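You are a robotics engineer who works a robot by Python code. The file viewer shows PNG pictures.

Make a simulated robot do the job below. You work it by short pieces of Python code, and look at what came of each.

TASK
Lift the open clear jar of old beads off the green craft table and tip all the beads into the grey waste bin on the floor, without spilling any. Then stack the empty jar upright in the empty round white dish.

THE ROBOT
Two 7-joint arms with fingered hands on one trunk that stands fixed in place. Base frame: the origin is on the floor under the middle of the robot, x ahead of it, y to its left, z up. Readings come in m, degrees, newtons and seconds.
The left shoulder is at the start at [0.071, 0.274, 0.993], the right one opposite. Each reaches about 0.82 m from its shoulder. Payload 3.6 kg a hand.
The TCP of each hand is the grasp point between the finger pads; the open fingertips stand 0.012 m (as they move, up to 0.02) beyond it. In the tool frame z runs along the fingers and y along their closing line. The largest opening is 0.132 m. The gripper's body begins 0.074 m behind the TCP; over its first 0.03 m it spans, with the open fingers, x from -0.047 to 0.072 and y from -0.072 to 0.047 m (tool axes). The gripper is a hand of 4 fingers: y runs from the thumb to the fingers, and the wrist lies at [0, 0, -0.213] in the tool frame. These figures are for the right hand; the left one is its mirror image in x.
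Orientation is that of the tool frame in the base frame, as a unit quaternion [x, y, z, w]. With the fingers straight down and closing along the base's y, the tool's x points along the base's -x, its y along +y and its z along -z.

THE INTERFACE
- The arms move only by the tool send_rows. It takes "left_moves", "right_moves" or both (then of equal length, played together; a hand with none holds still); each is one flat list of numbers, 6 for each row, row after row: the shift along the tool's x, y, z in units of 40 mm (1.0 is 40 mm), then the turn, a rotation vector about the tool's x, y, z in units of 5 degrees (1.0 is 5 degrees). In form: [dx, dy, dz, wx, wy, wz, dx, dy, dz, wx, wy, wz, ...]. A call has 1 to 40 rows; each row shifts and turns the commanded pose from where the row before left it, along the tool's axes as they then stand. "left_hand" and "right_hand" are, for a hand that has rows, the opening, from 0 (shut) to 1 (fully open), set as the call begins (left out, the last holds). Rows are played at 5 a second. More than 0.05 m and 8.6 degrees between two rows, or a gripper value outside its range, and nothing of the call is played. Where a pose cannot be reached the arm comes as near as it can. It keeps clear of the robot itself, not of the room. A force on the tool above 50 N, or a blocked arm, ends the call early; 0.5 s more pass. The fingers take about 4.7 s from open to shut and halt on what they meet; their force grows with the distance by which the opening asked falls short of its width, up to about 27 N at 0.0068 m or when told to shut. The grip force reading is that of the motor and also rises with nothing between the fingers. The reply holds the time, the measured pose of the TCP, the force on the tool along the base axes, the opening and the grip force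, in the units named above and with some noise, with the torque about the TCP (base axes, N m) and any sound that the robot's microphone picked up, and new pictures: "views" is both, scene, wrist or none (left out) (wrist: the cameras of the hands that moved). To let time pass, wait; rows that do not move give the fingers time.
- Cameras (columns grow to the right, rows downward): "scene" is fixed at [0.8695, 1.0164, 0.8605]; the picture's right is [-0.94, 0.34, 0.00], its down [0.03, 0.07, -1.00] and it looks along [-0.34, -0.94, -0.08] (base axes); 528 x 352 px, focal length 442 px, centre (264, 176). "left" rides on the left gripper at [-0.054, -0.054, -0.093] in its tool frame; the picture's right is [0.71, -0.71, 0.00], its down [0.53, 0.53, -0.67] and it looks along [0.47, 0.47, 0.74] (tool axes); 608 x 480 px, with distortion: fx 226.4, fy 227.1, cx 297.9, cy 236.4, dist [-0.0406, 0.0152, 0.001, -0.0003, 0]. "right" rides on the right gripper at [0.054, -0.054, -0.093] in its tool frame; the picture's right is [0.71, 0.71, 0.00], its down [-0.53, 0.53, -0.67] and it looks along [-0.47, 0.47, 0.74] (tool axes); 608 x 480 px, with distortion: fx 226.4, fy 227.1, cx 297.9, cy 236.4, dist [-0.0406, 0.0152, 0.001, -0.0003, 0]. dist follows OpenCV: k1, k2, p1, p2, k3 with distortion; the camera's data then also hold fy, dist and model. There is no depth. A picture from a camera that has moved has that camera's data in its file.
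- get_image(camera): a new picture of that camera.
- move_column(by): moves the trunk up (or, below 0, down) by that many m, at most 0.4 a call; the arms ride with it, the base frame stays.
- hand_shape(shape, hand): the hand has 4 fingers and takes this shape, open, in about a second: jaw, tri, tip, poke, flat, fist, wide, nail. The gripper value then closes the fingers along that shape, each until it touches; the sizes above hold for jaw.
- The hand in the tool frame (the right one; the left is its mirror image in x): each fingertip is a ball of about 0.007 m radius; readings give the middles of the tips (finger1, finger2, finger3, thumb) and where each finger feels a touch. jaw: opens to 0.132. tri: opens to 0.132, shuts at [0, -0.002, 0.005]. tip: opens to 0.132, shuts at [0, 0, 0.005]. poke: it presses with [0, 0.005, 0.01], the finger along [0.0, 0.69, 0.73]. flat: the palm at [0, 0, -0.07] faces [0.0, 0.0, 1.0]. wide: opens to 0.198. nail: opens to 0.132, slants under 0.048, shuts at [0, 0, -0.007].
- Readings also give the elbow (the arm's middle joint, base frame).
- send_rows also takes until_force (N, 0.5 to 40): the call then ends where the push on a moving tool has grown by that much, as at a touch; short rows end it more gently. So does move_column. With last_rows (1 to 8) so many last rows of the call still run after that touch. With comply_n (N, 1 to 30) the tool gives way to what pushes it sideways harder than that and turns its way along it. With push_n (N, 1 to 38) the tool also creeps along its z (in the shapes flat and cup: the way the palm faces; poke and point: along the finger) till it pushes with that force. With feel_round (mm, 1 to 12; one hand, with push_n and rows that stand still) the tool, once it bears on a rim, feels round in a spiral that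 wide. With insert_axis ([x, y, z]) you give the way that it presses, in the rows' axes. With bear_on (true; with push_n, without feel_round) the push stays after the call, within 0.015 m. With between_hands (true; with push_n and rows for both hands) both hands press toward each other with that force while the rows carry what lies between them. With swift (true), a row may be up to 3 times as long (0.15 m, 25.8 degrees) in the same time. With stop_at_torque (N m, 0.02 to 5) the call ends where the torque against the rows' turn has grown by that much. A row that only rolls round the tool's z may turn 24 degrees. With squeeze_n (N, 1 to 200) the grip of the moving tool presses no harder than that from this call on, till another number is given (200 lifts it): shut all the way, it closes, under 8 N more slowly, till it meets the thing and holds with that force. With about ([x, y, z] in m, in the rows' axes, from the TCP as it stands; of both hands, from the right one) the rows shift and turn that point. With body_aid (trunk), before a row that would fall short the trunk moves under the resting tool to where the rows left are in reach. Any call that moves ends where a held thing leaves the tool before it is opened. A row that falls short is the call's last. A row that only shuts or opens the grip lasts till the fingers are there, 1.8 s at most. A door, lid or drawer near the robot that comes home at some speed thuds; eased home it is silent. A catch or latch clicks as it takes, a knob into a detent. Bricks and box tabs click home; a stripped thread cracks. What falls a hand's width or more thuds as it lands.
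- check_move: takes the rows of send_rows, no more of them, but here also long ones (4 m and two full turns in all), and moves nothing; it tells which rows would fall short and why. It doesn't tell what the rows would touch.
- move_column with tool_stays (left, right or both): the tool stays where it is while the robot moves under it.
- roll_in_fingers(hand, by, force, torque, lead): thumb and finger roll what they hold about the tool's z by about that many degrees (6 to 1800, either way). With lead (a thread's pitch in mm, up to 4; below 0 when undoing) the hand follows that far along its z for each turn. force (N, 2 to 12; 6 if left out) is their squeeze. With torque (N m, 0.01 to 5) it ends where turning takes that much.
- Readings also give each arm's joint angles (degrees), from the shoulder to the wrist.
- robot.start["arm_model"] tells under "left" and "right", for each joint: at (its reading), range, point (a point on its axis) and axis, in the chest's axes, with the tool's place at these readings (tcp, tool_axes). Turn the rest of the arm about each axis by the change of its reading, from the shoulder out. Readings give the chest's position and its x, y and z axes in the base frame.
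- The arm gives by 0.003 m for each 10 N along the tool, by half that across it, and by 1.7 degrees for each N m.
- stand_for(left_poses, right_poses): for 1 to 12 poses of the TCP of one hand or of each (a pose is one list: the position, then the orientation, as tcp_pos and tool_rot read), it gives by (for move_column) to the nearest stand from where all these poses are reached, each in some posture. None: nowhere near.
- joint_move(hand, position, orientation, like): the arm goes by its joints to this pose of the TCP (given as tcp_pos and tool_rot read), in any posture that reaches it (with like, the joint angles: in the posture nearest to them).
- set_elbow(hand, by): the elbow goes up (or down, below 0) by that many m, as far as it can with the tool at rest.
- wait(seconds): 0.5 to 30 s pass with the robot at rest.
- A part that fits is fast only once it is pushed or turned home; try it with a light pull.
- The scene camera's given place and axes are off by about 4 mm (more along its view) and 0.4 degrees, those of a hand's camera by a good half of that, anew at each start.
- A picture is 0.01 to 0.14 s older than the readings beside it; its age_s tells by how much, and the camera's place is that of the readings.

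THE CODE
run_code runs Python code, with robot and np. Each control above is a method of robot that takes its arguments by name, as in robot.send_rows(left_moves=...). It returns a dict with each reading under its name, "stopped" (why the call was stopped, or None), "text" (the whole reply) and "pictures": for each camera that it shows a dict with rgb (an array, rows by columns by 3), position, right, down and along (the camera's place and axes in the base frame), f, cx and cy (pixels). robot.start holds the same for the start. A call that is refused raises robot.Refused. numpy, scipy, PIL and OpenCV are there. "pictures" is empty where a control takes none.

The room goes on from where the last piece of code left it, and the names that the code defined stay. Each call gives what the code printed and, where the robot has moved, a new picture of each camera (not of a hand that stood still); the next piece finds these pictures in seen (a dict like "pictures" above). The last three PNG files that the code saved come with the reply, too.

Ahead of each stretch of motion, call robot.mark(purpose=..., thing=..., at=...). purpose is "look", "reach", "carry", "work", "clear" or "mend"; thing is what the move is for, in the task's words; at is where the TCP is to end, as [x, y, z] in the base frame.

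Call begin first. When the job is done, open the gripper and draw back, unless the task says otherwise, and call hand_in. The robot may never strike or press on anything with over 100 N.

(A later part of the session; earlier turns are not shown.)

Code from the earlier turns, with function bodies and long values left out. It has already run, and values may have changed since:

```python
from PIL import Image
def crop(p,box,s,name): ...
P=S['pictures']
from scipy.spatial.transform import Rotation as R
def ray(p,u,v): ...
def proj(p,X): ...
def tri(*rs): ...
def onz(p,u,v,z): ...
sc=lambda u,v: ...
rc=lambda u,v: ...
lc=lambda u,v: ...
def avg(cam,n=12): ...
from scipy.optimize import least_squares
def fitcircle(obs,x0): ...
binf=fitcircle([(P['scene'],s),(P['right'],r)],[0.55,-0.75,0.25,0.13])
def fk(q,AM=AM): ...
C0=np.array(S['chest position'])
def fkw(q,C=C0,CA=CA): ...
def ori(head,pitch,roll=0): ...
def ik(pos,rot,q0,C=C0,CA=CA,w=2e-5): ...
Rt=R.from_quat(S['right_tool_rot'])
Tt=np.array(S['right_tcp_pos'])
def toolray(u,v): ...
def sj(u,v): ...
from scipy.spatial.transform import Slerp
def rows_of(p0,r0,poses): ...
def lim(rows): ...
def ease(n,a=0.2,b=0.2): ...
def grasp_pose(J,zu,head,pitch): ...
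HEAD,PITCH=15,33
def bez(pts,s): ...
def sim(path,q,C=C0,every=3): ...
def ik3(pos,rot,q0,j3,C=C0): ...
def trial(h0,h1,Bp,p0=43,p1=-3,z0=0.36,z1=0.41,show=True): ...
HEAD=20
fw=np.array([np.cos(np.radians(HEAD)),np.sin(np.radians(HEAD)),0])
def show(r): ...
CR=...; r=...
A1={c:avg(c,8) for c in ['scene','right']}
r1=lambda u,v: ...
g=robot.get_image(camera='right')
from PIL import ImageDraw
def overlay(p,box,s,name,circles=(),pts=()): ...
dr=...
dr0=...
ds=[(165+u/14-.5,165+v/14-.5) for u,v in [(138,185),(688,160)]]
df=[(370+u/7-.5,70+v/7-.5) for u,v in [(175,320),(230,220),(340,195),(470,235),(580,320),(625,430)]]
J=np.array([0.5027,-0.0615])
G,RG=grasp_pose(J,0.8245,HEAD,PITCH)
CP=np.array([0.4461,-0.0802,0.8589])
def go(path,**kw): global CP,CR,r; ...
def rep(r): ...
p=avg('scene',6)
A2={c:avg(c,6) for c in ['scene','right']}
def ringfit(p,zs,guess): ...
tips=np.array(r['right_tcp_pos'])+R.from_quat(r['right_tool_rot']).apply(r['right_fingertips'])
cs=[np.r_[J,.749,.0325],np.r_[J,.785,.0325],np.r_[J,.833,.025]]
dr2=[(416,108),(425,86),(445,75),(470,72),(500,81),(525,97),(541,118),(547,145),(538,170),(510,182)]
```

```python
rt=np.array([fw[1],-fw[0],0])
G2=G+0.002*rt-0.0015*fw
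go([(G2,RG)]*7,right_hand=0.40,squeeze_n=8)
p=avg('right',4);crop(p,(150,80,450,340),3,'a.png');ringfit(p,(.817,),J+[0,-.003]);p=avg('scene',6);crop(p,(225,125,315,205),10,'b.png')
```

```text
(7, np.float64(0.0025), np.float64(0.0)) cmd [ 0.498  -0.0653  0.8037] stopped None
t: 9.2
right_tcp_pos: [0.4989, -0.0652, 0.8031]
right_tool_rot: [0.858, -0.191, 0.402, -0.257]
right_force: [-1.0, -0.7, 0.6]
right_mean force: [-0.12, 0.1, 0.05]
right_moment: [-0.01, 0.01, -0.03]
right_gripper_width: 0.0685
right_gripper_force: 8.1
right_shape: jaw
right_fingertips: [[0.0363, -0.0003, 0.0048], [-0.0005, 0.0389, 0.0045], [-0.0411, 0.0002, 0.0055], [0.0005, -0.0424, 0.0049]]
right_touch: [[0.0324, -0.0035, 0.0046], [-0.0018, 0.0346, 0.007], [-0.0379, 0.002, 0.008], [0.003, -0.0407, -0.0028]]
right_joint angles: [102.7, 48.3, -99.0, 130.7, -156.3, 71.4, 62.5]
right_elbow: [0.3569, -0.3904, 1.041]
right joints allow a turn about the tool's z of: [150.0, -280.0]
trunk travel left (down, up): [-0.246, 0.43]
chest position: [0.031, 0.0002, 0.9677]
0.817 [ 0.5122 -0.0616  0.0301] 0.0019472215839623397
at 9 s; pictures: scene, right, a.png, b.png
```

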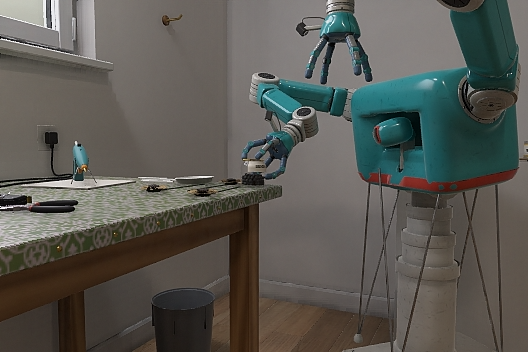

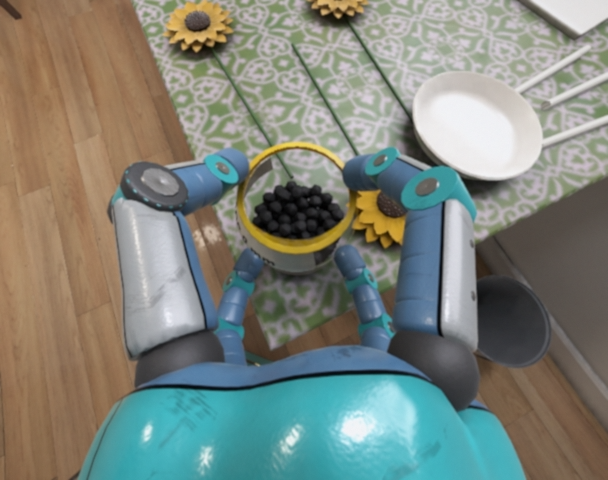

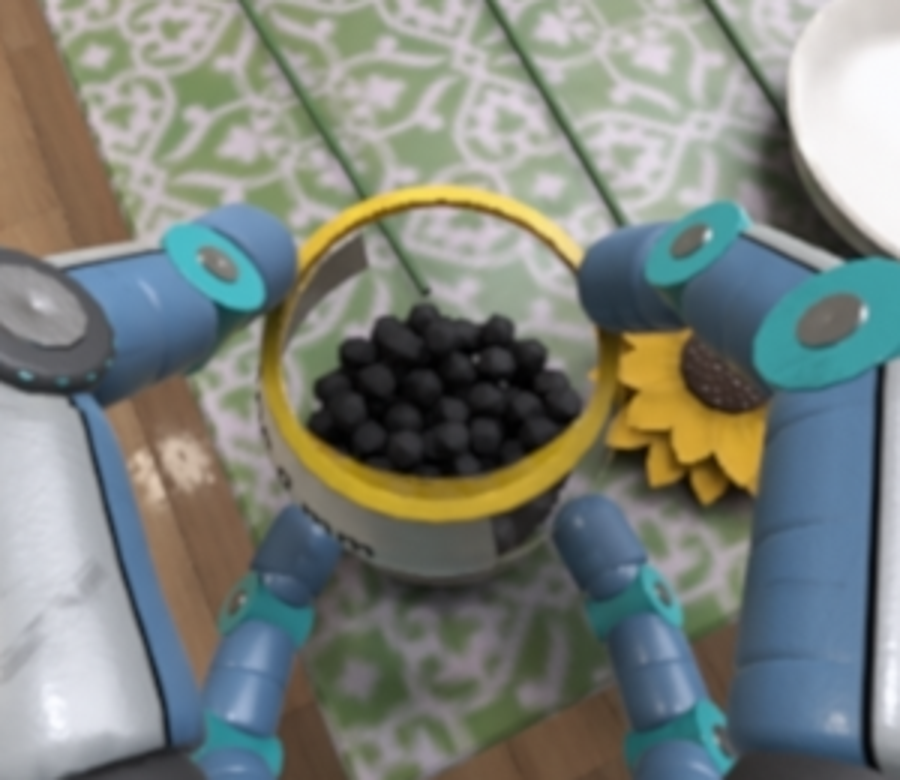

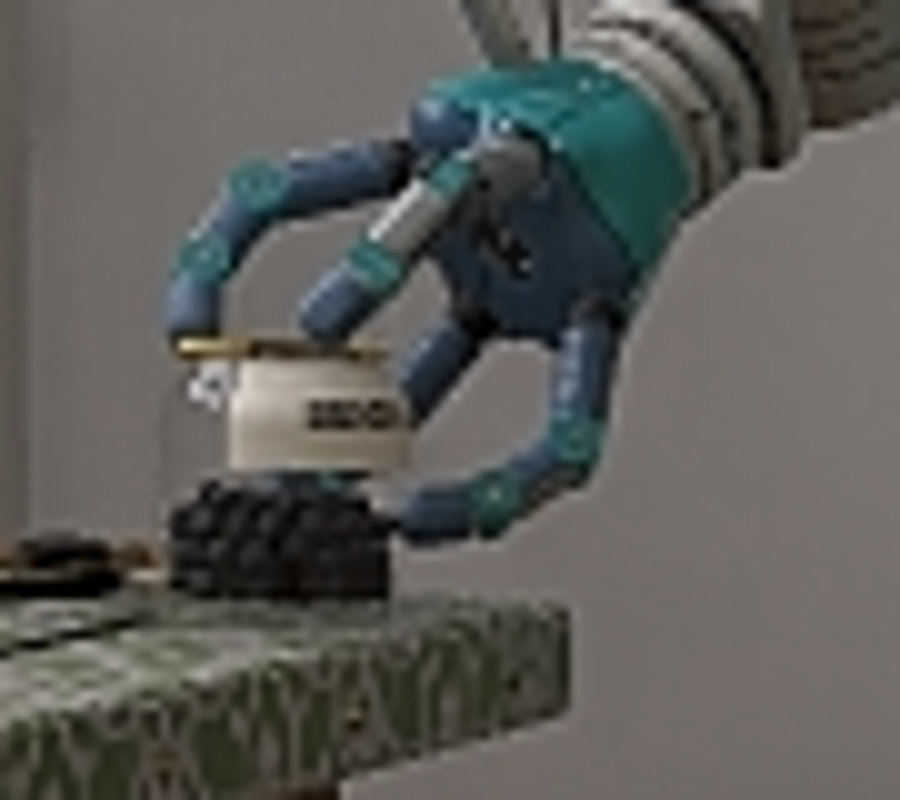

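```python
r=robot.wait(seconds=0.8);rep(r)
def hand_state(r):
    Rr=R.from_quat(r['right_tool_rot']);T=np.array(r['right_tcp_pos'])
    M=np.array([[1,1,0],[1,-1,0],[0,0,2**.5]])/2**.5
    print('tips l,u,z',(np.array(r['right_fingertips'])@M.T).round(4).tolist())
    if r.get('right_touch') is not None:
        for t,f in zip(r['right_touch'],r['right_fingertips']):
            if t is not None and len(t)==3:
                d=Rr.apply(np.array(t)-f);print(' touch',(M@t).round(4),'world',(T+Rr.apply(t)).round(4),'dir f,r,up',np.round([d@fw,d@rt,d[2]],4))
hand_state(r)
A3={c:avg(c,6) for c in ['scene','right']}
ringfit(A3['right'],(.817,),np.array([.510,-.062]))
crop(A3['right'],(200,120,400,310),5,'a.png');crop(A3['scene'],(225,125,315,205),10,'b.png')
```

```text
t: 10.1
right_tcp_pos: [0.4988, -0.0651, 0.8031]
right_tool_rot: [0.858, -0.191, 0.402, -0.257]
right_force: [0.2, 0.2, -0.6]
right_mean force: [-0.38, -0.43, -0.11]
right_moment: [-0.02, 0.05, 0.0]
right_gripper_width: 0.068
right_gripper_force: 8.1
right_shape: jaw
right_fingertips: [[0.0363, -0.0003, 0.0048], [-0.0005, 0.0389, 0.0045], [-0.0411, 0.0002, 0.0055], [0.0005, -0.0424, 0.0049]]
right_touch: [[0.0327, -0.0025, 0.0047], [-0.0023, 0.0349, 0.0066], [-0.0377, 0.0019, 0.0079], [0.002, -0.0413, -0.0033]]
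right_joint angles: [102.7, 48.3, -99.0, 130.7, -156.2, 71.4, 62.5]
right_elbow: [0.3569, -0.3904, 1.041]
trunk travel left (down, up): [-0.246, 0.43]
chest position: [0.031, 0.0002, 0.9677]
tips l,u,z [[0.0255, 0.0259, 0.0048], [0.0272, -0.0279, 0.0045], [-0.0289, -0.0292, 0.0055], [-0.0296, 0.0303, 0.0049]]
 touch [0.0214 0.0249 0.0047] world [ 0.5226 -0.0792  0.8214] dir f,r,up [-0.0006 -0.0041 -0.0008]
 touch [ 0.0231 -0.0263  0.0066] world [ 0.4984 -0.0897  0.7774] dir f,r,up [ 0.0026 -0.0041  0.0002]
 touch [-0.0253 -0.028   0.0079] world [ 0.482  -0.0442  0.7754] dir f,r,up [ 0.0027  0.0036 -0.0003]
 touch [-0.0278  0.0306 -0.0033] world [ 0.5024 -0.0343  0.8306] dir f,r,up [-0.0067  0.0018  0.0047]
0.817 [ 0.5101 -0.061   0.0277] 0.0016127098964332422
at 10 s; pictures: scene, a.png, b.png
```

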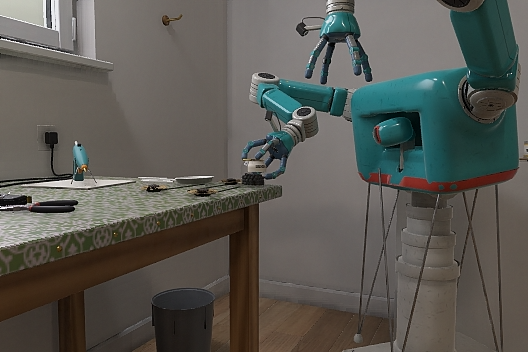

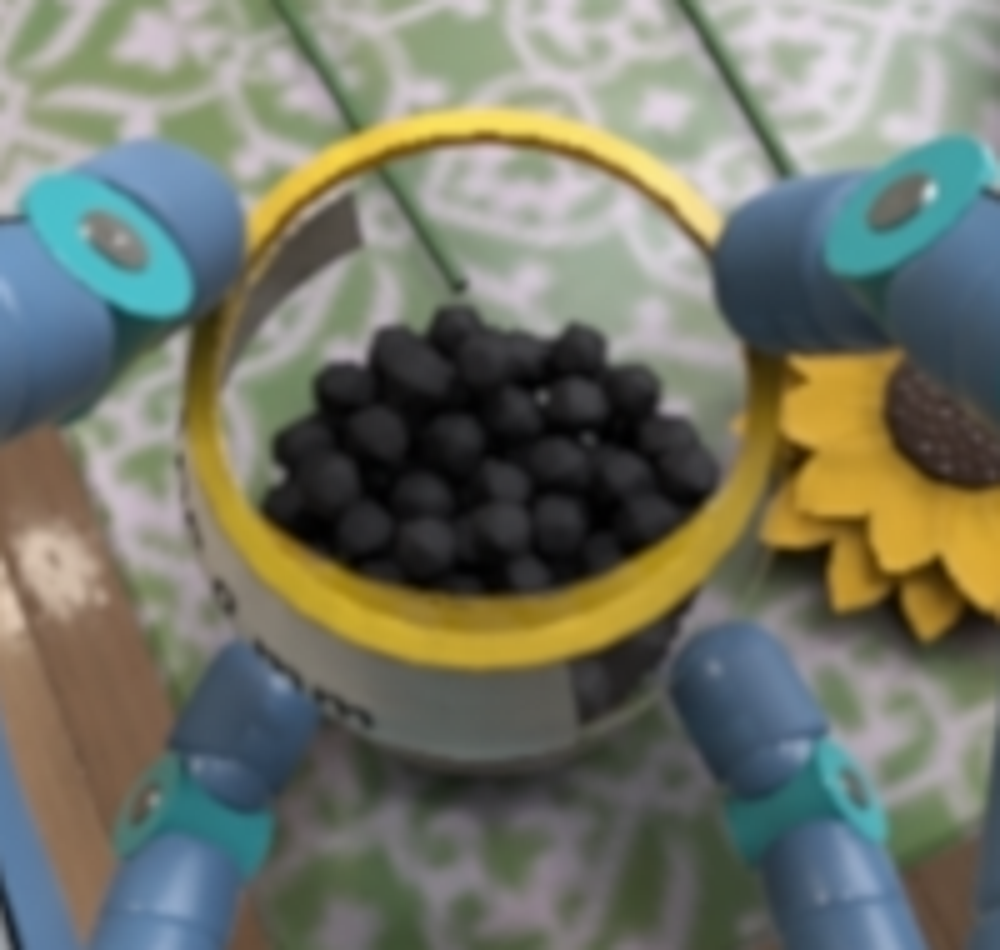

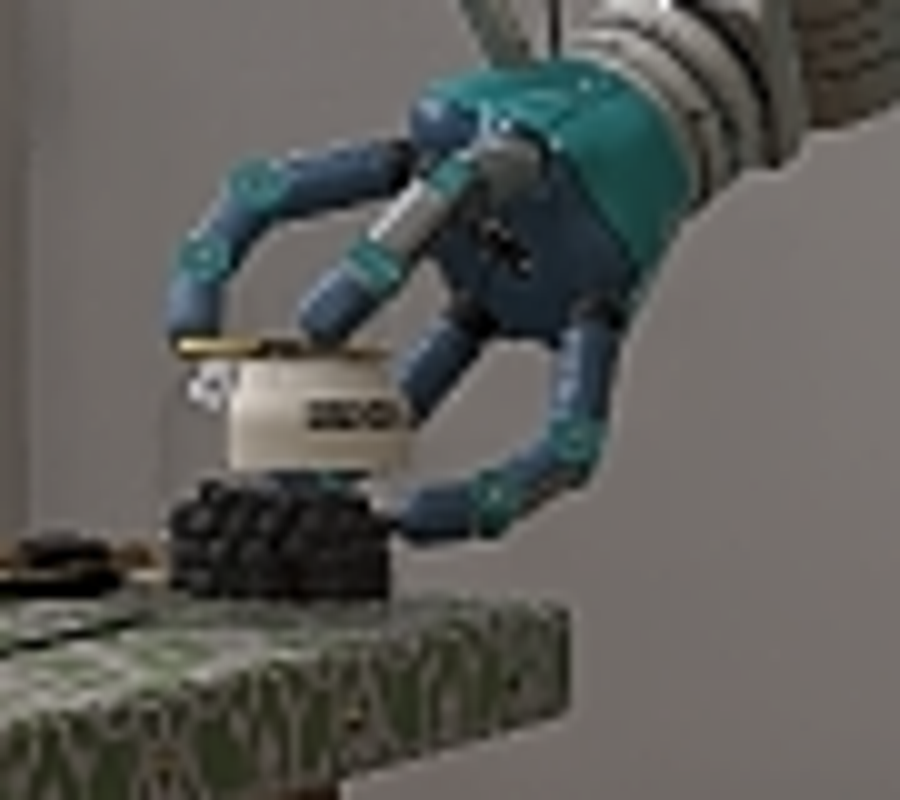

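```python
J=np.array([0.5096,-0.0598])
PITCH=19
RG2=ori(HEAD,PITCH)
c=np.r_[J,0.8003]+0.005*fw
G3=c-0.005*RG2.apply([0,0,1])
CP=np.array([0.4985,-0.0652,0.8033])
print(G3,(G3-CP)@fw,(G3-CP)@rt)
robot.mark(purpose='mend',thing='open clear jar of old beads',at=[float(x) for x in G3])
ss=np.r_[0,0,ease(7,.35,.35)]
go([(CP+(G3-CP)*s,ori(HEAD,33+(PITCH-33)*s)) for s in ss],right_hand=0.76)
p=avg('right',4);crop(p,(150,80,450,340),3,'a.png');ringfit(p,(.817,),J+[0,-.001]);p=avg('scene',6);crop(p,(225,125,315,205),10,'b.png')
```

```text
[ 0.5099 -0.0597  0.8019] 0.012549903986685675 -0.0012779165613289543
(9, np.float64(0.0027), np.float64(3.02)) cmd [ 0.5099 -0.0597  0.8019] stopped None
t: 13.6
right_tcp_pos: [0.502, -0.0614, 0.8054]
right_tool_rot: [0.835, -0.187, 0.437, -0.276]
right_force: [-0.3, 0.6, 0.0]
right_moment: [-0.02, 0.01, 0.0]
right_gripper_width: 0.0994
right_gripper_force: 0.1
right_shape: jaw
right_fingertips: [[0.0572, 0.0, 0.005], [-0.0002, 0.0562, 0.0051], [-0.057, -0.0003, 0.0049], [0.0008, -0.0569, 0.0053]]
right_joint angles: [113.3, 42.6, -113.5, 130.1, -164.0, 71.3, 78.6]
right_elbow: [0.3602, -0.3454, 1.0847]
right joints allow a turn about the tool's z of: [110.0, -260.0]
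trunk travel left (down, up): [-0.246, 0.43]
chest position: [0.0303, -0.0001, 0.9698]
0.817 [ 0.5114 -0.0613  0.0272] 0.0012953166423766151
at 14 s; pictures: scene, right, a.png, b.png
```

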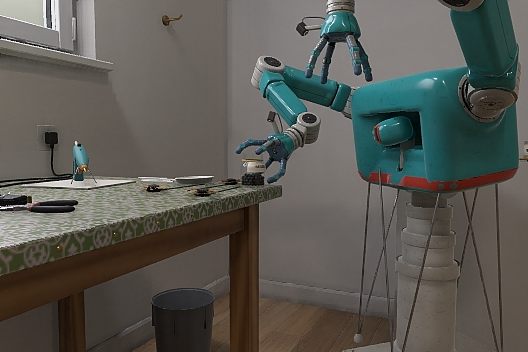

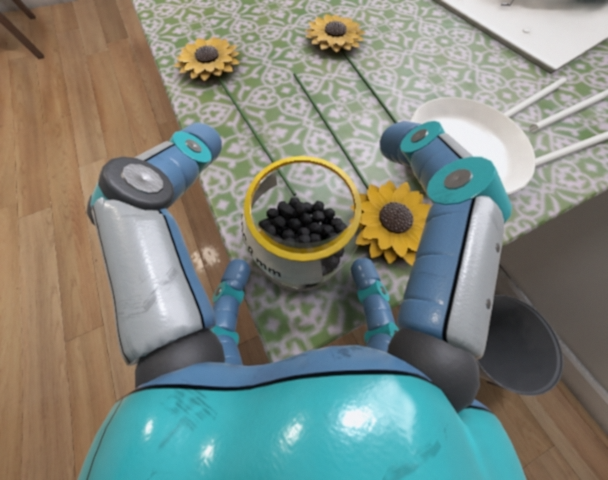

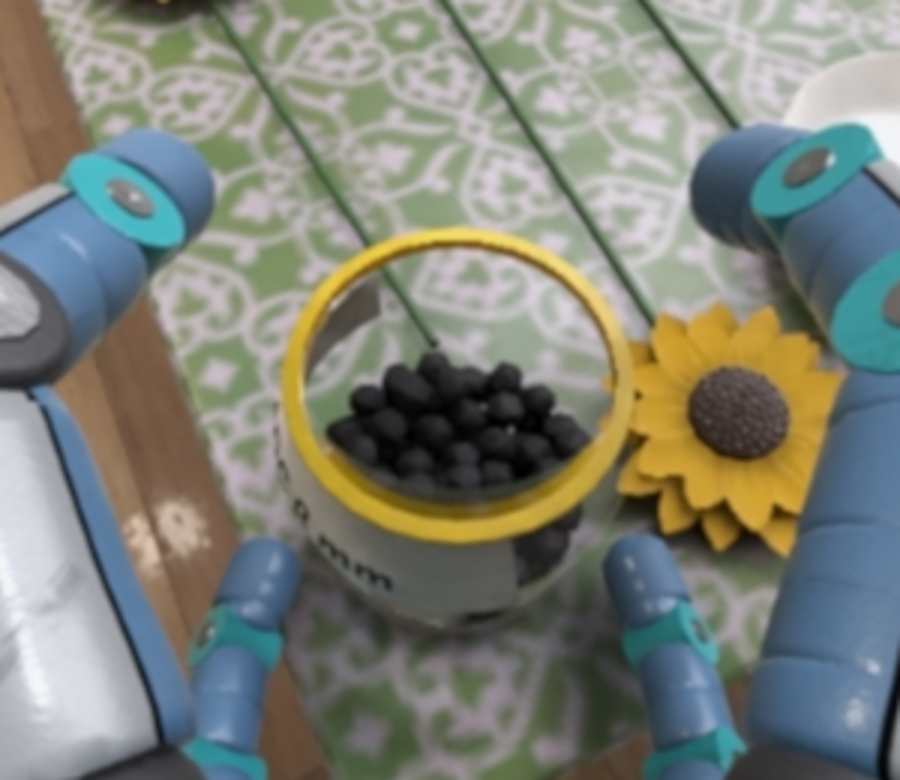

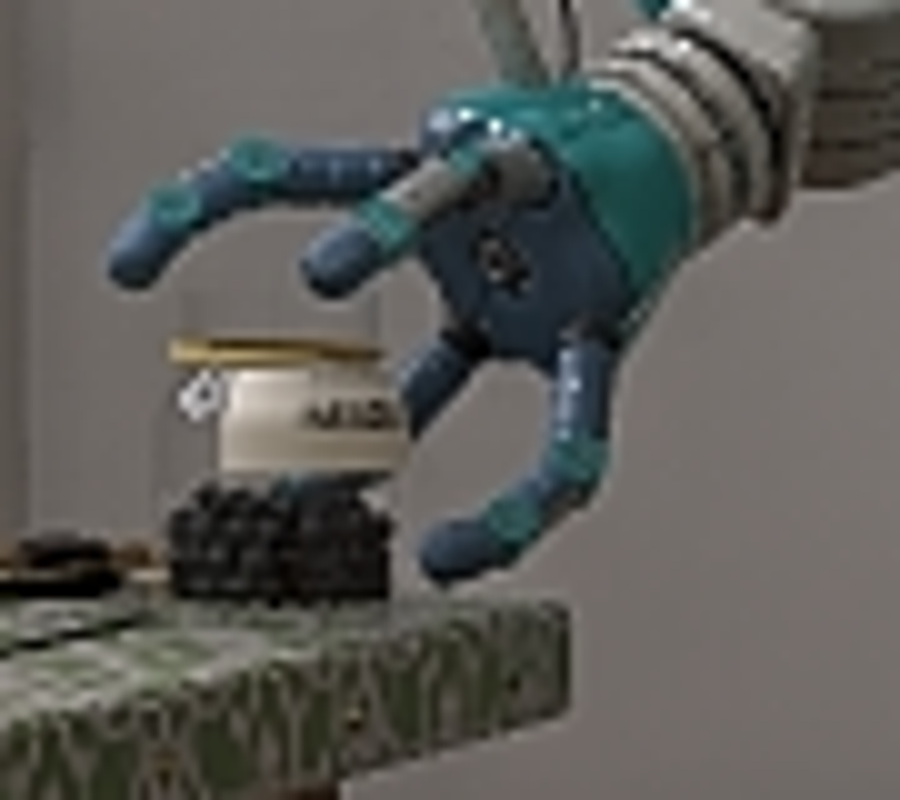

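```python
print(r['text'])
print(robot.check_move(right_moves=[0]*6)['text'])
print(np.array(r['right_tcp_pos'])+R.from_quat(r['right_tool_rot']).apply(r['right_fingertips']))
qn=np.array(r['right_joint angles'])
for hd in (20,28):
  for dz in (0,-0.06,-0.12,-0.18,-0.24):
    qq=qn.copy()
    for j3 in (-130,-115,-100,-85):
        qq,e=ik3(G3,ori(hd,19),qq,j3,C0+[0,0,dz]);print(hd,dz,np.round(qq),round(e,4),fkw(qq,C0+[0,0,dz])[2][3].round(2))
```

```text
t: 13.6
left_tcp_pos: [0.3852, 0.1609, 1.0075]
left_tool_rot: [0.0, 1.0, 0.001, 0.0]
left_force: [0.0, 0.6, -0.5]
left_moment: [0.0, -0.03, 0.01]
left_gripper_width: 0.1318
left_gripper_force: 0.1
left_shape: jaw
left_fingertips: [[-0.0734, 0.0006, 0.0049], [0.0005, 0.0734, 0.0043], [0.0733, -0.0004, 0.0052], [0.0003, -0.0729, 0.0048]]
left_joint angles: [119.3, 61.7, -67.9, 106.7, -56.8, 102.7, -13.0]
left_elbow: [0.3001, 0.4265, 1.1443]
right_tcp_pos: [0.502, -0.0614, 0.8054]
right_tool_rot: [0.835, -0.187, 0.437, -0.276]
right_force: [-0.3, 0.6, 0.0]
right_moment: [-0.02, 0.01, 0.0]
right_gripper_width: 0.0994
right_gripper_force: 0.1
right_shape: jaw
right_fingertips: [[0.0572, 0.0, 0.005], [-0.0002, 0.0562, 0.0051], [-0.057, -0.0003, 0.0049], [0.0008, -0.0569, 0.0053]]
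right_joint angles: [113.3, 42.6, -113.5, 130.1, -164.0, 71.3, 78.6]
right_elbow: [0.3602, -0.3454, 1.0847]
right joints allow a turn about the tool's z of: [110.0, -260.0]
trunk travel left (down, up): [-0.246, 0.43]
chest position: [0.0303, -0.0001, 0.9698]
chest axes: [[0.99, -0.0001, -0.1411], [0.0, 1.0, -0.0002], [0.1411, 0.0002, 0.99]]
every row is in reach
right fingertips at the last pose, as now bent (base frame): [[0.539, -0.091, 0.839], [0.504, -0.104, 0.768], [0.477, -0.029, 0.767], [0.512, -0.016, 0.839]]
[[ 0.5375 -0.0916  0.8389]
 [ 0.5021 -0.1035  0.7678]
 [ 0.4749 -0.0281  0.7676]
 [ 0.5109 -0.016   0.839 ]]
20 0 [ 122.   32. -130.  128. -174.   77.  100.] 0.0 [ 0.36 -0.28  1.11]
20 0 [ 108.   41. -115.  129. -177.   78.   82.] 0.0 [ 0.37 -0.35  1.05]
20 0 [  94.   45. -100.  129. -179.   79.   66.] 0.0 [ 0.36 -0.39  0.99]
20 0 [  79.   46.  -85.  129. -181.   79.   51.] 0.0 [ 0.35 -0.41  0.93]
20 -0.06 [ 134.   36. -130.  132. -168.   70.  101.] 0.0 [ 0.33 -0.29  1.11]
20 -0.06 [ 119.   45. -115.  133. -168.   74.   82.] 0.0 [ 0.35 -0.35  1.06]
20 -0.06 [ 105.   49. -100.  133. -168.   77.   68.] 0.0 [ 0.36 -0.39  1.  ]
20 -0.06 [  91.   49.  -85.  133. -169.   80.   54.] 0.0 [ 0.36 -0.41  0.93]
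20 -0.12 [ 144.   40. -130.  133. -161.   62.   98.] 0.0 [ 0.29 -0.3   1.1 ]
20 -0.12 [ 131.   49. -115.  134. -159.   67.   81.] 0.0 [ 0.32 -0.36  1.05]
20 -0.12 [ 117.   53. -100.  134. -158.   73.   68.] 0.0 [ 0.33 -0.39  1.  ]
20 -0.12 [ 103.   53.  -85.  134. -158.   77.   56.] 0.0 [ 0.35 -0.41  0.94]
20 -0.18 [ 154.   45. -130.  132. -153.   52.   93.] 0.0 [ 0.24 -0.32  1.07]
20 -0.18 [ 141.   53. -115.  132. -148.   60.   77.] 0.0 [ 0.28 -0.37  1.03]
20 -0.18 [ 128.   57. -100.  133. -146.   66.   65.] 0.0 [ 0.3  -0.39  0.98]
20 -0.18 [ 114.   57.  -85.  133. -146.   73.   55.] 0.0 [ 0.33 -0.41  0.93]
20 -0.24 [ 162.   49. -130.  128. -141.   43.   83.] 0.0 [ 0.2  -0.34  1.04]
20 -0.24 [ 150.   56. -115.  129. -137.   52.   69.] 0.0 [ 0.24 -0.38  1.  ]
20 -0.24 [ 137.   60. -100.  129. -135.   60.   59.] 0.0 [ 0.27 -0.4   0.96]
20 -0.24 [ 124.   60.  -85.  129. -135.   68.   50.] 0.0 [ 0.3  -0.41  0.92]
28 0 [ 119.   38. -130.  129. -185.   69.   96.] 0.0 [ 0.36 -0.32  1.11]
28 0 [ 106.   47. -115.  129. -185.   68.   78.] 0.0 [ 0.36 -0.38  1.05]
28 0 [  92.   51. -100.  130. -183.   67.   63.] 0.0 [ 0.35 -0.42  0.99]
28 0 [  79.   51.  -85.  130. -182.   66.   49.] 0.0 [ 0.34 -0.44  0.94]
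28 -0.06 [ 130.   43. -130.  133. -179.   63.   96.] 0.0 [ 0.33 -0.33  1.1 ]
28 -0.06 [ 117.   51. -115.  133. -176.   64.   79.] 0.0 [ 0.34 -0.38  1.05]
28 -0.06 [ 103.   54. -100.  133. -173.   65.   64.] 0.0 [ 0.34 -0.42  0.99]
28 -0.06 [  90.   55.  -85.  133. -171.   67.   51.] 0.0 [ 0.34 -0.44  0.94]
28 -0.12 [ 141.   47. -130.  134. -172.   55.   95.] 0.0 [ 0.29 -0.34  1.09]
28 -0.12 [ 128.   55. -115.  134. -166.   58.   77.] 0.0 [ 0.31 -0.39  1.04]
28 -0.12 [ 115.   58. -100.  134. -162.   61.   64.] 0.0 [ 0.32 -0.42  0.99]
28 -0.12 [ 101.   59.  -85.  134. -160.   65.   52.] 0.0 [ 0.33 -0.44  0.94]
28 -0.18 [ 151.   52. -130.  132. -162.   45.   90.] 0.0 [ 0.25 -0.36  1.06]
28 -0.18 [ 138.   59. -115.  133. -155.   50.   73.] 0.0 [ 0.27 -0.4   1.02]
28 -0.18 [ 125.   62. -100.  133. -150.   56.   60.] 0.0 [ 0.3  -0.42  0.97]
28 -0.18 [ 112.   62.  -85.  133. -148.   61.   50.] 0.0 [ 0.31 -0.44  0.93]
28 -0.24 [ 159.   55. -130.  129. -150.   36.   80.] 0.0 [ 0.21 -0.37  1.02]
28 -0.24 [ 147.   62. -115.  129. -141.   43.   64.] 0.0 [ 0.24 -0.4   0.99]
28 -0.24 [ 135.   65. -100.  129. -137.   50.   53.] 0.0 [ 0.27 -0.43  0.95]
28 -0.24 [ 122.   65.  -85.  129. -135.   57.   45.] 0.0 [ 0.29 -0.44  0.91]
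at 14 s; pictures: scene
```

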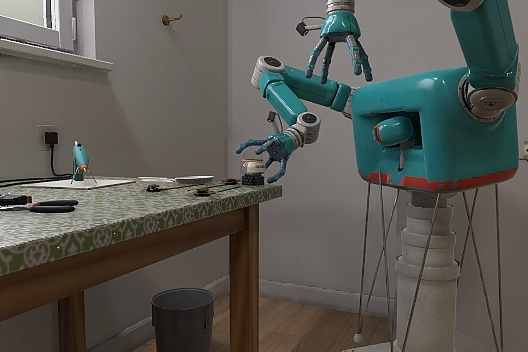

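```python
robot.mark(purpose='reach',thing='open clear jar of old beads',at=[float(x) for x in G3])
r=robot.move_column(by=-0.24,tool_stays='right');print(r['text'])
p=avg('right',4);crop(p,(150,80,450,340),3,'a.png');ringfit(p,(.817,),J+[0,-.001]);p=avg('scene',6);crop(p,(225,125,315,205),10,'b.png')
print(robot.check_move(right_moves=[0]*6)['text'])
print(np.array(r['right_tcp_pos'])+R.from_quat(r['right_tool_rot']).apply(r['right_fingertips']))
```

```text
t: 18.5
left_tcp_pos: [0.3864, 0.1631, 0.769]
left_tool_rot: [0.001, 1.0, 0.001, 0.0]
left_force: [-0.2, -0.2, -0.2]
left_moment: [-0.01, -0.04, 0.02]
left_gripper_width: 0.1318
left_gripper_force: 0.1
left_shape: jaw
left_fingertips: [[-0.0734, 0.0006, 0.0049], [0.0005, 0.0734, 0.0043], [0.0733, -0.0004, 0.0052], [0.0003, -0.0729, 0.0048]]
left_joint angles: [126.4, 60.3, -43.1, 117.8, -53.6, 115.3, 9.2]
left_elbow: [0.4032, 0.4153, 0.8445]
right_tcp_pos: [0.5038, -0.0623, 0.8047]
right_tool_rot: [0.835, -0.187, 0.437, -0.276]
right_force: [0.2, -0.1, 0.3]
right_moment: [0.01, -0.02, 0.02]
right_gripper_width: 0.0994
right_gripper_force: 0.1
right_shape: jaw
right_fingertips: [[0.0572, 0.0, 0.005], [-0.0002, 0.0562, 0.0051], [-0.057, -0.0003, 0.0049], [0.0008, -0.0569, 0.0053]]
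right_joint angles: [162.4, 65.1, -92.9, 135.2, -112.9, 70.3, 51.4]
right_elbow: [0.3268, -0.4074, 0.9584]
trunk travel left (down, up): [-0.006, 0.67]
chest position: [0.0987, 0.0004, 0.7292]
chest axes: [[0.8865, 0.0, -0.4628], [0.0, 1.0, 0.0], [0.4628, 0.0, 0.8865]]
0.817 [ 0.5104 -0.0608  0.0273] 0.001559097799913904
every row is in reach
right fingertips at the last pose, as now bent (base frame): [[0.539, -0.091, 0.839], [0.504, -0.104, 0.767], [0.477, -0.028, 0.767], [0.512, -0.015, 0.838]]
[[ 0.5393 -0.0925  0.8382]
 [ 0.5039 -0.1044  0.7671]
 [ 0.4767 -0.029   0.7669]
 [ 0.5127 -0.0169  0.8383]]
at 18 s; pictures: scene, left, a.png, b.png
```

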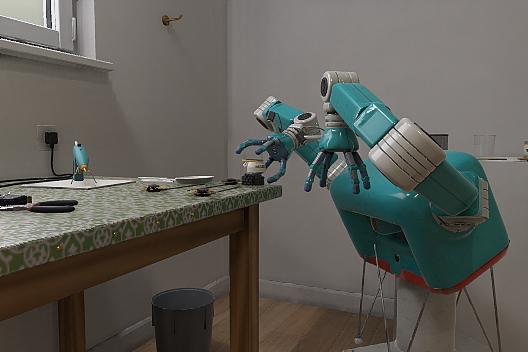

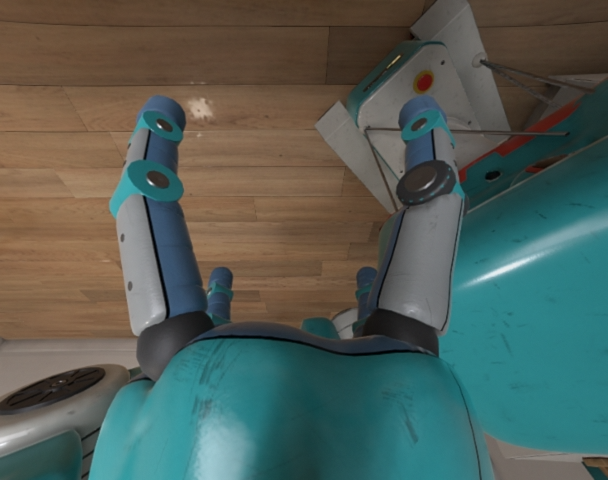

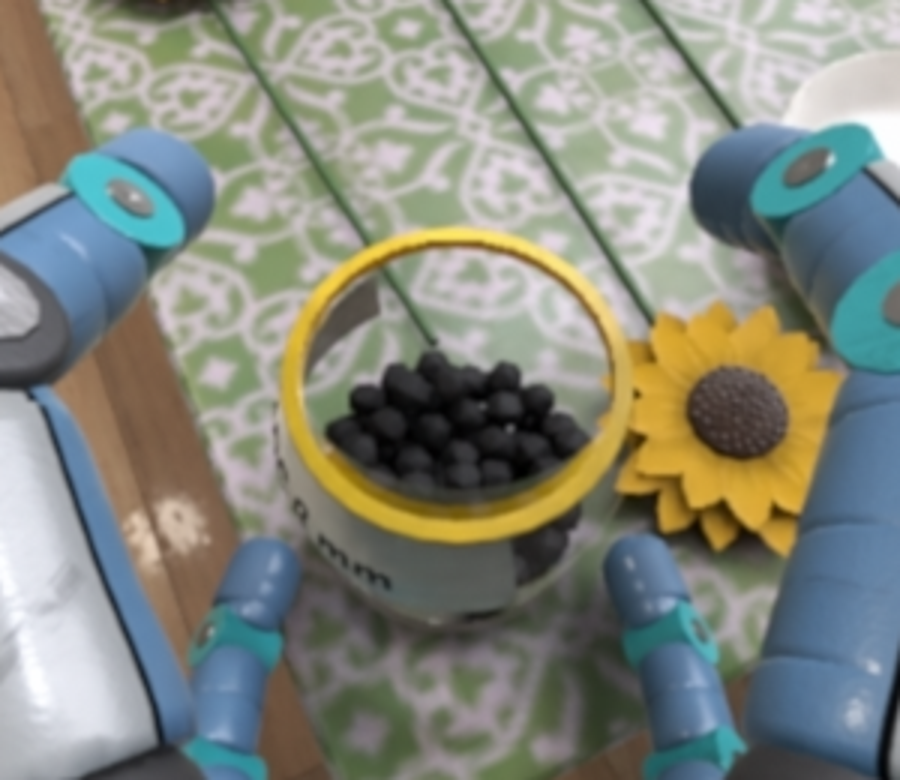

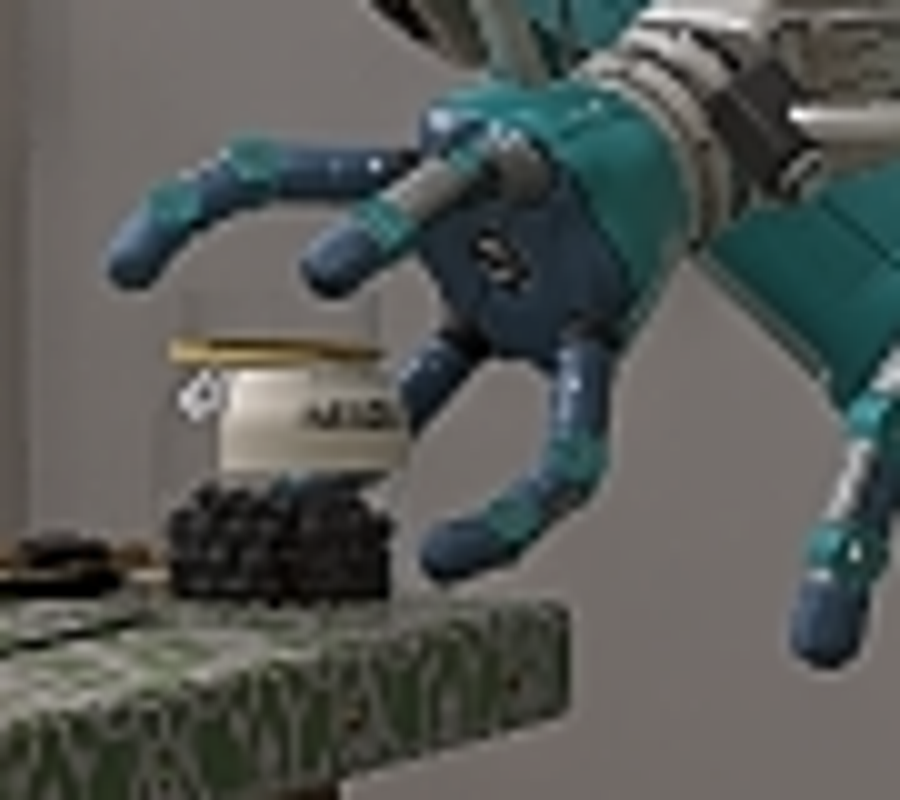

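```python
C1=np.array(r['chest position']);CA1=np.array(r['chest axes']).T
def sim(path,q,every=3):
    q=np.array(q,float)
    for i,(p,rr) in enumerate(path):
        q,e=ik(np.array(p),rr,q,C1,CA1)
        if i%every==0 or i==len(path)-1:print(i,np.round(q),round(e,4),fkw(q,C1,CA1)[2][3].round(2))
    return q
J=np.array([0.510,-0.0597])
c=np.r_[J,0.8003]+0.005*fw
G3=c-0.005*RG2.apply([0,0,1])
CP=np.array([0.5036,-0.0611,0.805]);CR=R.from_quat(r['right_tool_rot'])
sl=Slerp([0,1],R.concatenate([CR,RG2]))
pth=[(CP+(G3-CP)*s,sl(min(s,1))) for s in ease(5,.35,.35)]
q=sim(pth+[(G3+[0,0,.02*k],RG2) for k in (1,2,3)],r['right_joint angles'],every=1)
go(pth)
p=avg('right',4);crop(p,(150,80,450,340),3,'a.png');ringfit(p,(.817,),J+[0,-.001]);p=avg('scene',6);crop(p,(225,125,315,205),10,'b.png')
```

```text
0 [ 162.   65.  -93.  136. -115.   70.   53.] 0.0 [ 0.33 -0.41  0.96]
1 [ 161.   65.  -93.  137. -118.   71.   55.] 0.0 [ 0.33 -0.41  0.96]
2 [ 160.   65.  -94.  139. -123.   72.   58.] 0.0 [ 0.34 -0.41  0.95]
3 [ 159.   64.  -94.  140. -127.   73.   60.] 0.0 [ 0.34 -0.41  0.95]
4 [ 159.   64.  -94.  140. -128.   74.   60.] 0.0 [ 0.34 -0.41  0.95]
5 [ 161.   65.  -93.  138. -124.   72.   57.] 0.0 [ 0.33 -0.41  0.96]
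6 [ 163.   66.  -92.  136. -121.   71.   54.] 0.0 [ 0.32 -0.41  0.96]
7 [ 165.   67.  -91.  133. -117.   71.   50.] 0.0 [ 0.32 -0.42  0.97]
(5, np.float64(0.0023), np.float64(2.66)) cmd [ 0.5103 -0.0596  0.8019] stopped None
t: 20.1
right_tcp_pos: [0.5113, -0.0597, 0.8011]
right_tool_rot: [0.794, -0.175, 0.491, -0.312]
right_force: [-0.1, 0.4, 0.2]
right_moment: [0.0, -0.04, 0.0]
right_gripper_width: 0.0994
right_gripper_force: 0.2
right_shape: jaw
right_fingertips: [[0.0572, 0.0, 0.005], [-0.0002, 0.0562, 0.0051], [-0.057, -0.0003, 0.0049], [0.0008, -0.0569, 0.0053]]
right_joint angles: [151.1, 64.3, -85.2, 140.0, -128.3, 78.5, 56.1]
right_elbow: [0.3584, -0.4073, 0.9245]
right joints allow a turn about the tool's z of: [150.0, -230.0]
trunk travel left (down, up): [-0.006, 0.67]
chest position: [0.0988, 0.0004, 0.7291]
0.817 [ 0.5105 -0.0618  0.0268] 0.0011662505447777806
at 20 s; pictures: scene, right, a.png, b.png
```

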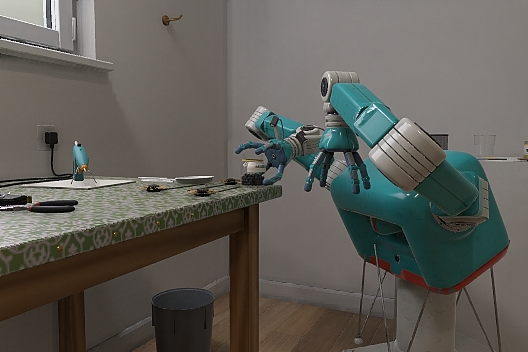

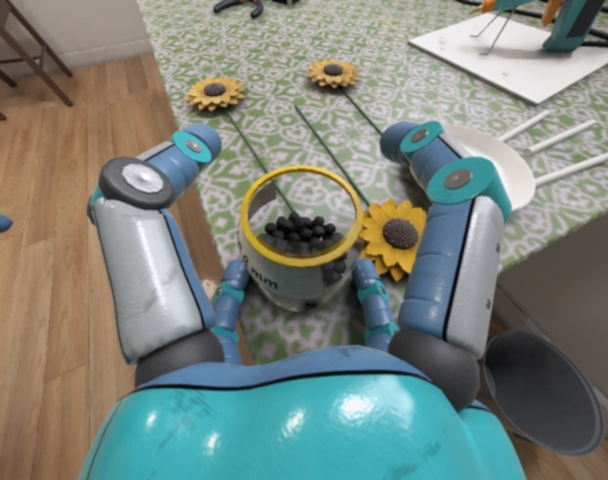

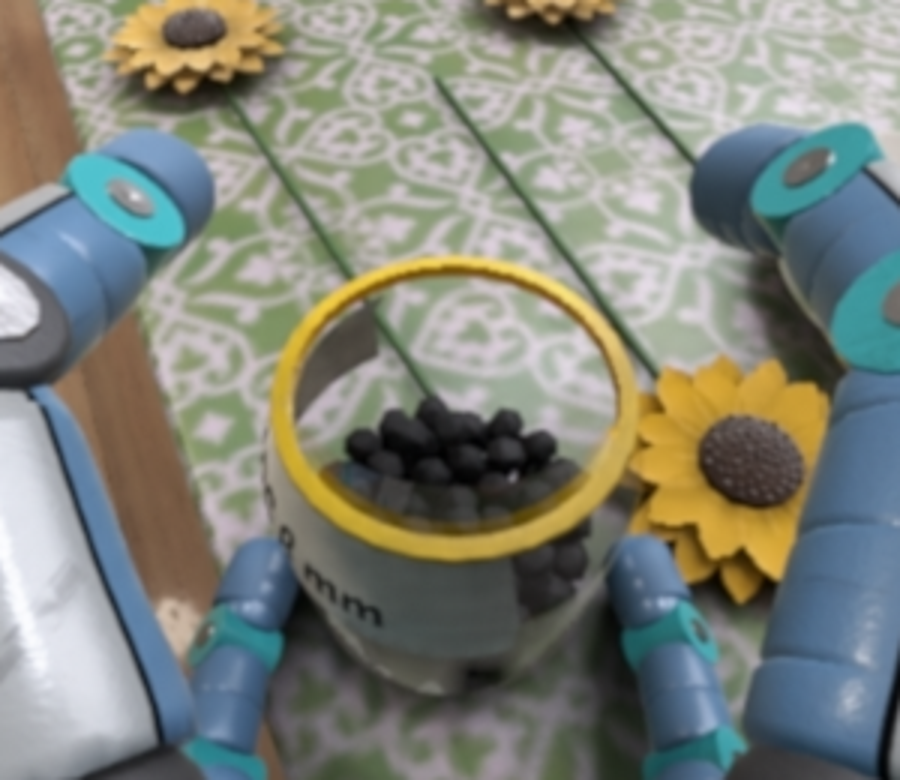

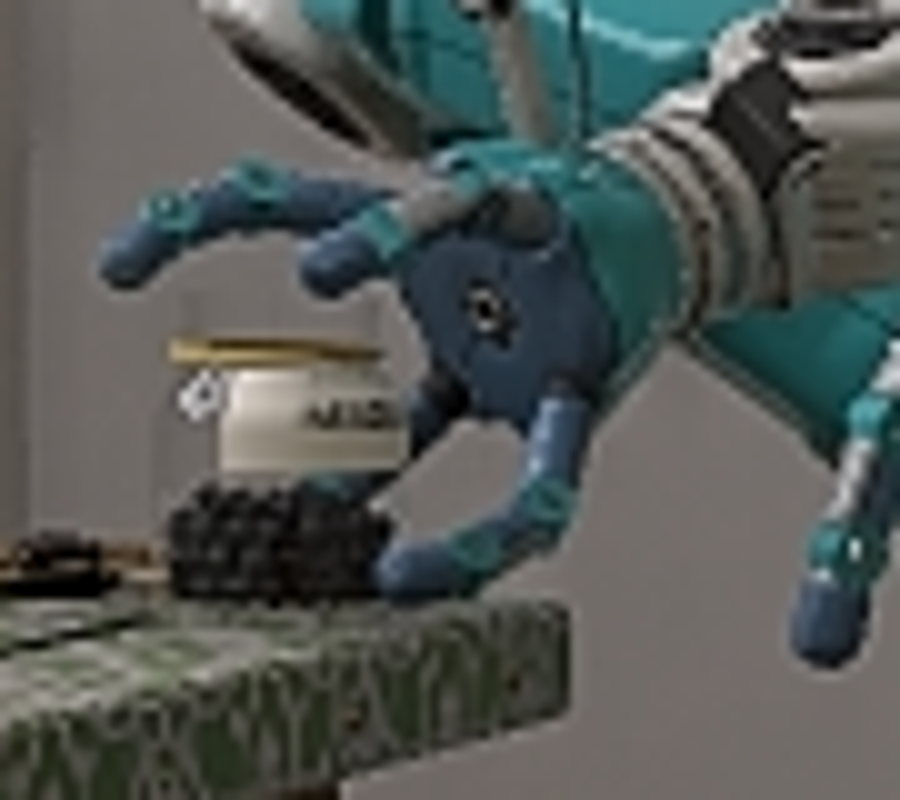

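```python
go([(G3,RG2)]*7,right_hand=0.36,squeeze_n=10);hand_state(r)
p=avg('right',4);crop(p,(150,80,450,340),3,'a.png');ringfit(p,(.817,.82),J+[0,-.001]);p=avg('scene',6);crop(p,(225,125,315,205),10,'b.png')
```

```text
(7, np.float64(0.0), np.float64(0.0)) cmd [ 0.5103 -0.0596  0.8019] stopped None
t: 23.0
right_tcp_pos: [0.511, -0.0598, 0.8016]
right_tool_rot: [0.795, -0.176, 0.49, -0.311]
right_force: [-0.6, 0.8, 2.7]
right_mean force: [-0.22, -0.14, 0.99]
right_moment: [-0.03, 0.08, 0.04]
right_gripper_width: 0.0693
right_gripper_force: 10.0
right_shape: jaw
right_fingertips: [[0.0331, 0.0005, 0.0053], [-0.0004, 0.05, 0.0053], [-0.0517, -0.0007, 0.0051], [0.0002, -0.0373, 0.0047]]
right_touch: [[0.0308, -0.0023, 0.001], [-0.0021, 0.0472, 0.0069], [-0.0479, 0.0031, 0.0061], [0.0028, -0.0368, -0.0063]]
right_joint angles: [151.2, 64.3, -85.2, 139.9, -128.0, 78.4, 56.0]
right_elbow: [0.3584, -0.4092, 0.9269]
right joints allow a turn about the tool's z of: [150.0, -230.0]
trunk travel left (down, up): [-0.006, 0.67]
chest position: [0.0986, 0.0004, 0.7292]
tips l,u,z [[0.0238, 0.0231, 0.0053], [0.0351, -0.0356, 0.0053], [-0.0371, -0.0361, 0.0051], [-0.0262, 0.0265, 0.0047]]
 touch [0.0202 0.0234 0.001 ] world [ 0.5259 -0.0758  0.8234] dir f,r,up [-0.0039 -0.0036  0.0017]
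 touch [ 0.0319 -0.0349  0.0069] world [ 0.5173 -0.0915  0.7665] dir f,r,up [ 0.0018 -0.0032  0.0002]
 touch [-0.0317 -0.0361  0.0061] world [ 0.4946 -0.0321  0.7655] dir f,r,up [ 0.0009  0.0054 -0.0003]
 touch [-0.024   0.028  -0.0063] world [ 0.5058 -0.0361  0.8301] dir f,r,up [-0.0099  0.0022  0.005 ]
0.817 [ 0.5099 -0.0607  0.0282] 0.0012088786375733529
0.82 [ 0.5079 -0.0615  0.0273] 0.0013143699469887818
at 23 s; pictures: scene, right, a.png, b.png
```

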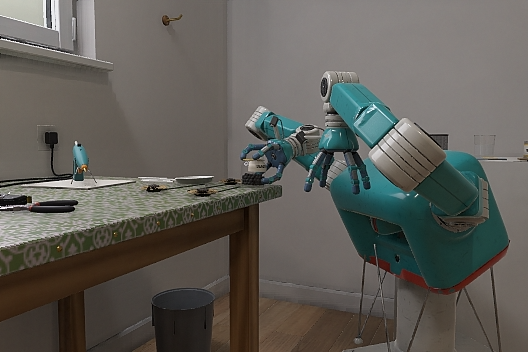

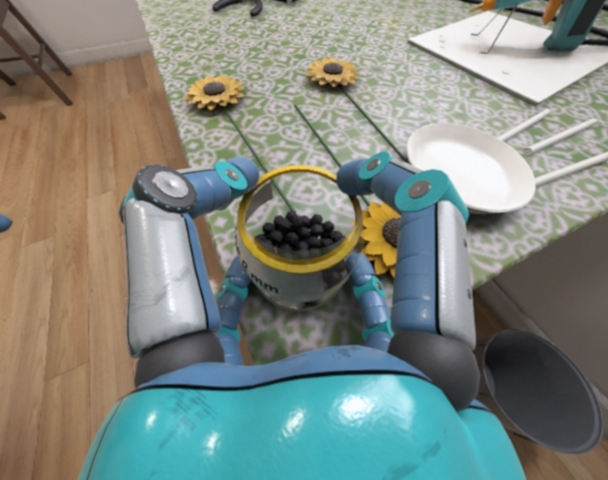

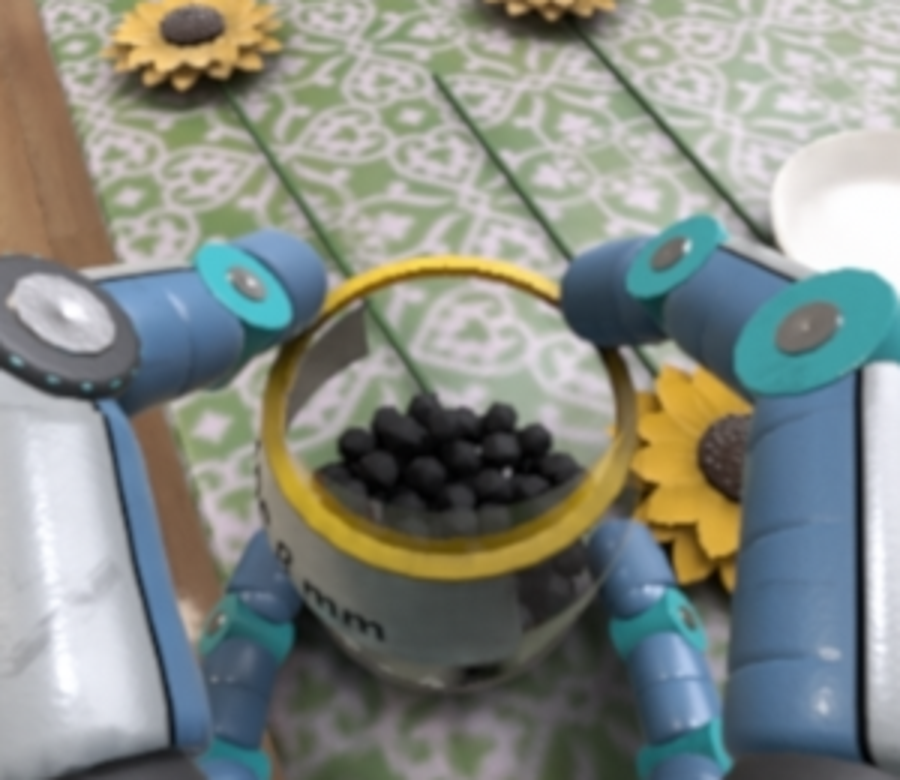

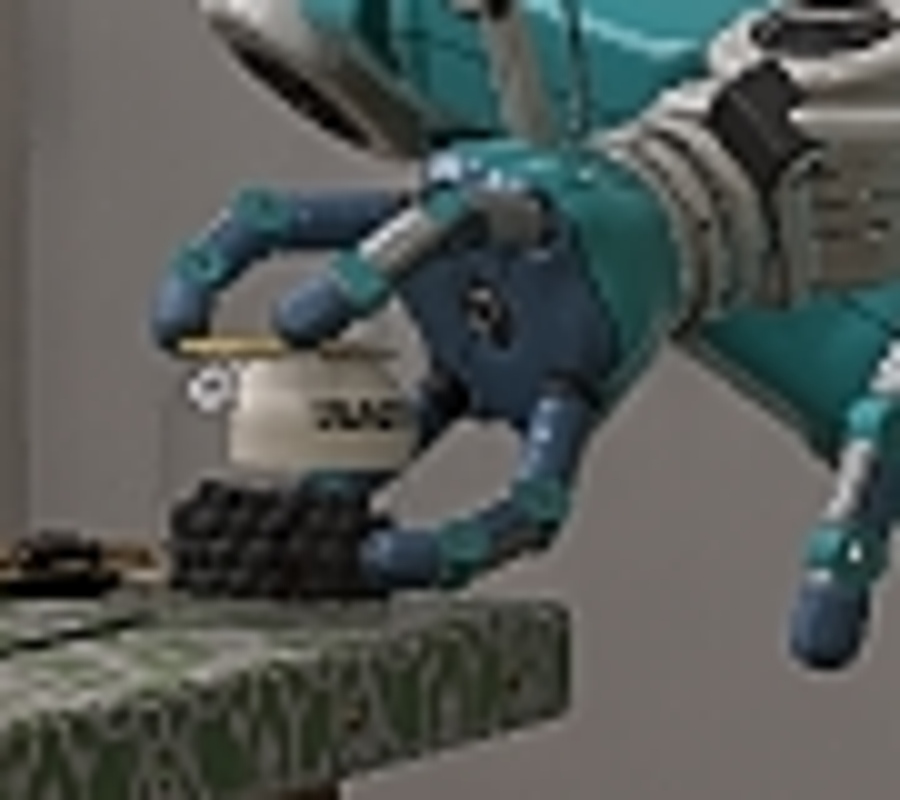

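```python
ref=avg('right',4)
robot.mark(purpose='carry',thing='open clear jar of old beads',at=[0.60,-0.634,0.38])
go([(G3+np.array([0,0,0.025])*s,RG2) for s in ease(6,.4,.3)],squeeze_n=14,right_hand=0.36);hand_state(r)
p=avg('right',4);crop(p,(150,80,450,340),3,'a.png');ps=avg('scene',6);crop(ps,(225,115,315,195),10,'b.png')
def ring_tool(p,r=None):
    # ring ellipse in the hand picture: a measure of the jar's seat in the hand
    im=p['rgb'].astype(float);m=(im[...,0]>120)&(im[...,1]>100)&(im[...,2]<0.5*im[...,1])&(im[...,1]>0.74*im[...,0])
    col=m[140:310,292:308].mean(1)>.5;v=np.nonzero(col)[0]+140
    return v.min(),v.max()
print(ring_tool(ref),ring_tool(p))
```

```text
(6, np.float64(0.0063), np.float64(0.0)) cmd [ 0.5103 -0.0596  0.8269] stopped None
t: 24.7
right_tcp_pos: [0.5088, -0.0594, 0.8271]
right_tool_rot: [0.794, -0.176, 0.49, -0.313]
right_force: [0.1, -0.6, -0.7]
right_moment: [-0.02, 0.0, -0.03]
right_gripper_width: 0.0683
right_gripper_force: 14.3
right_shape: jaw
right_fingertips: [[0.0322, 0.0004, 0.0052], [-0.0004, 0.05, 0.0053], [-0.0496, 0.0, 0.005], [-0.0004, -0.0362, 0.0037]]
right_touch: [[0.0301, -0.0006, 0.0019], [-0.0022, 0.0471, 0.007], [-0.0474, 0.0028, 0.0062], [0.0029, -0.0351, -0.0033]]
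right_joint angles: [150.5, 65.1, -79.5, 137.3, -123.5, 79.4, 51.0]
right_elbow: [0.3549, -0.4135, 0.928]
right joints allow a turn about the tool's z of: [150.0, -230.0]
trunk travel left (down, up): [-0.006, 0.67]
chest position: [0.0988, -0.0, 0.7276]
tips l,u,z [[0.0231, 0.0225, 0.0052], [0.0351, -0.0356, 0.0053], [-0.0351, -0.0351, 0.005], [-0.0259, 0.0253, 0.0037]]
 touch [0.0209 0.0217 0.0019] world [ 0.5242 -0.076   0.847 ] dir f,r,up [-0.0034 -0.0022  0.0003]
 touch [ 0.0317 -0.0349  0.007 ] world [ 0.5153 -0.0908  0.7918] dir f,r,up [ 0.0019 -0.0033  0.0002]
 touch [-0.0315 -0.0355  0.0062] world [ 0.4927 -0.0317  0.7915] dir f,r,up [ 0.001   0.0035 -0.0008]
 touch [-0.0228  0.0269 -0.0033] world [ 0.5062 -0.0361  0.8536] dir f,r,up [-0.0061  0.0031  0.0037]
(np.int64(167), np.int64(272)) (np.int64(168), np.int64(274))
at 25 s; pictures: scene, right, a.png, b.png
```

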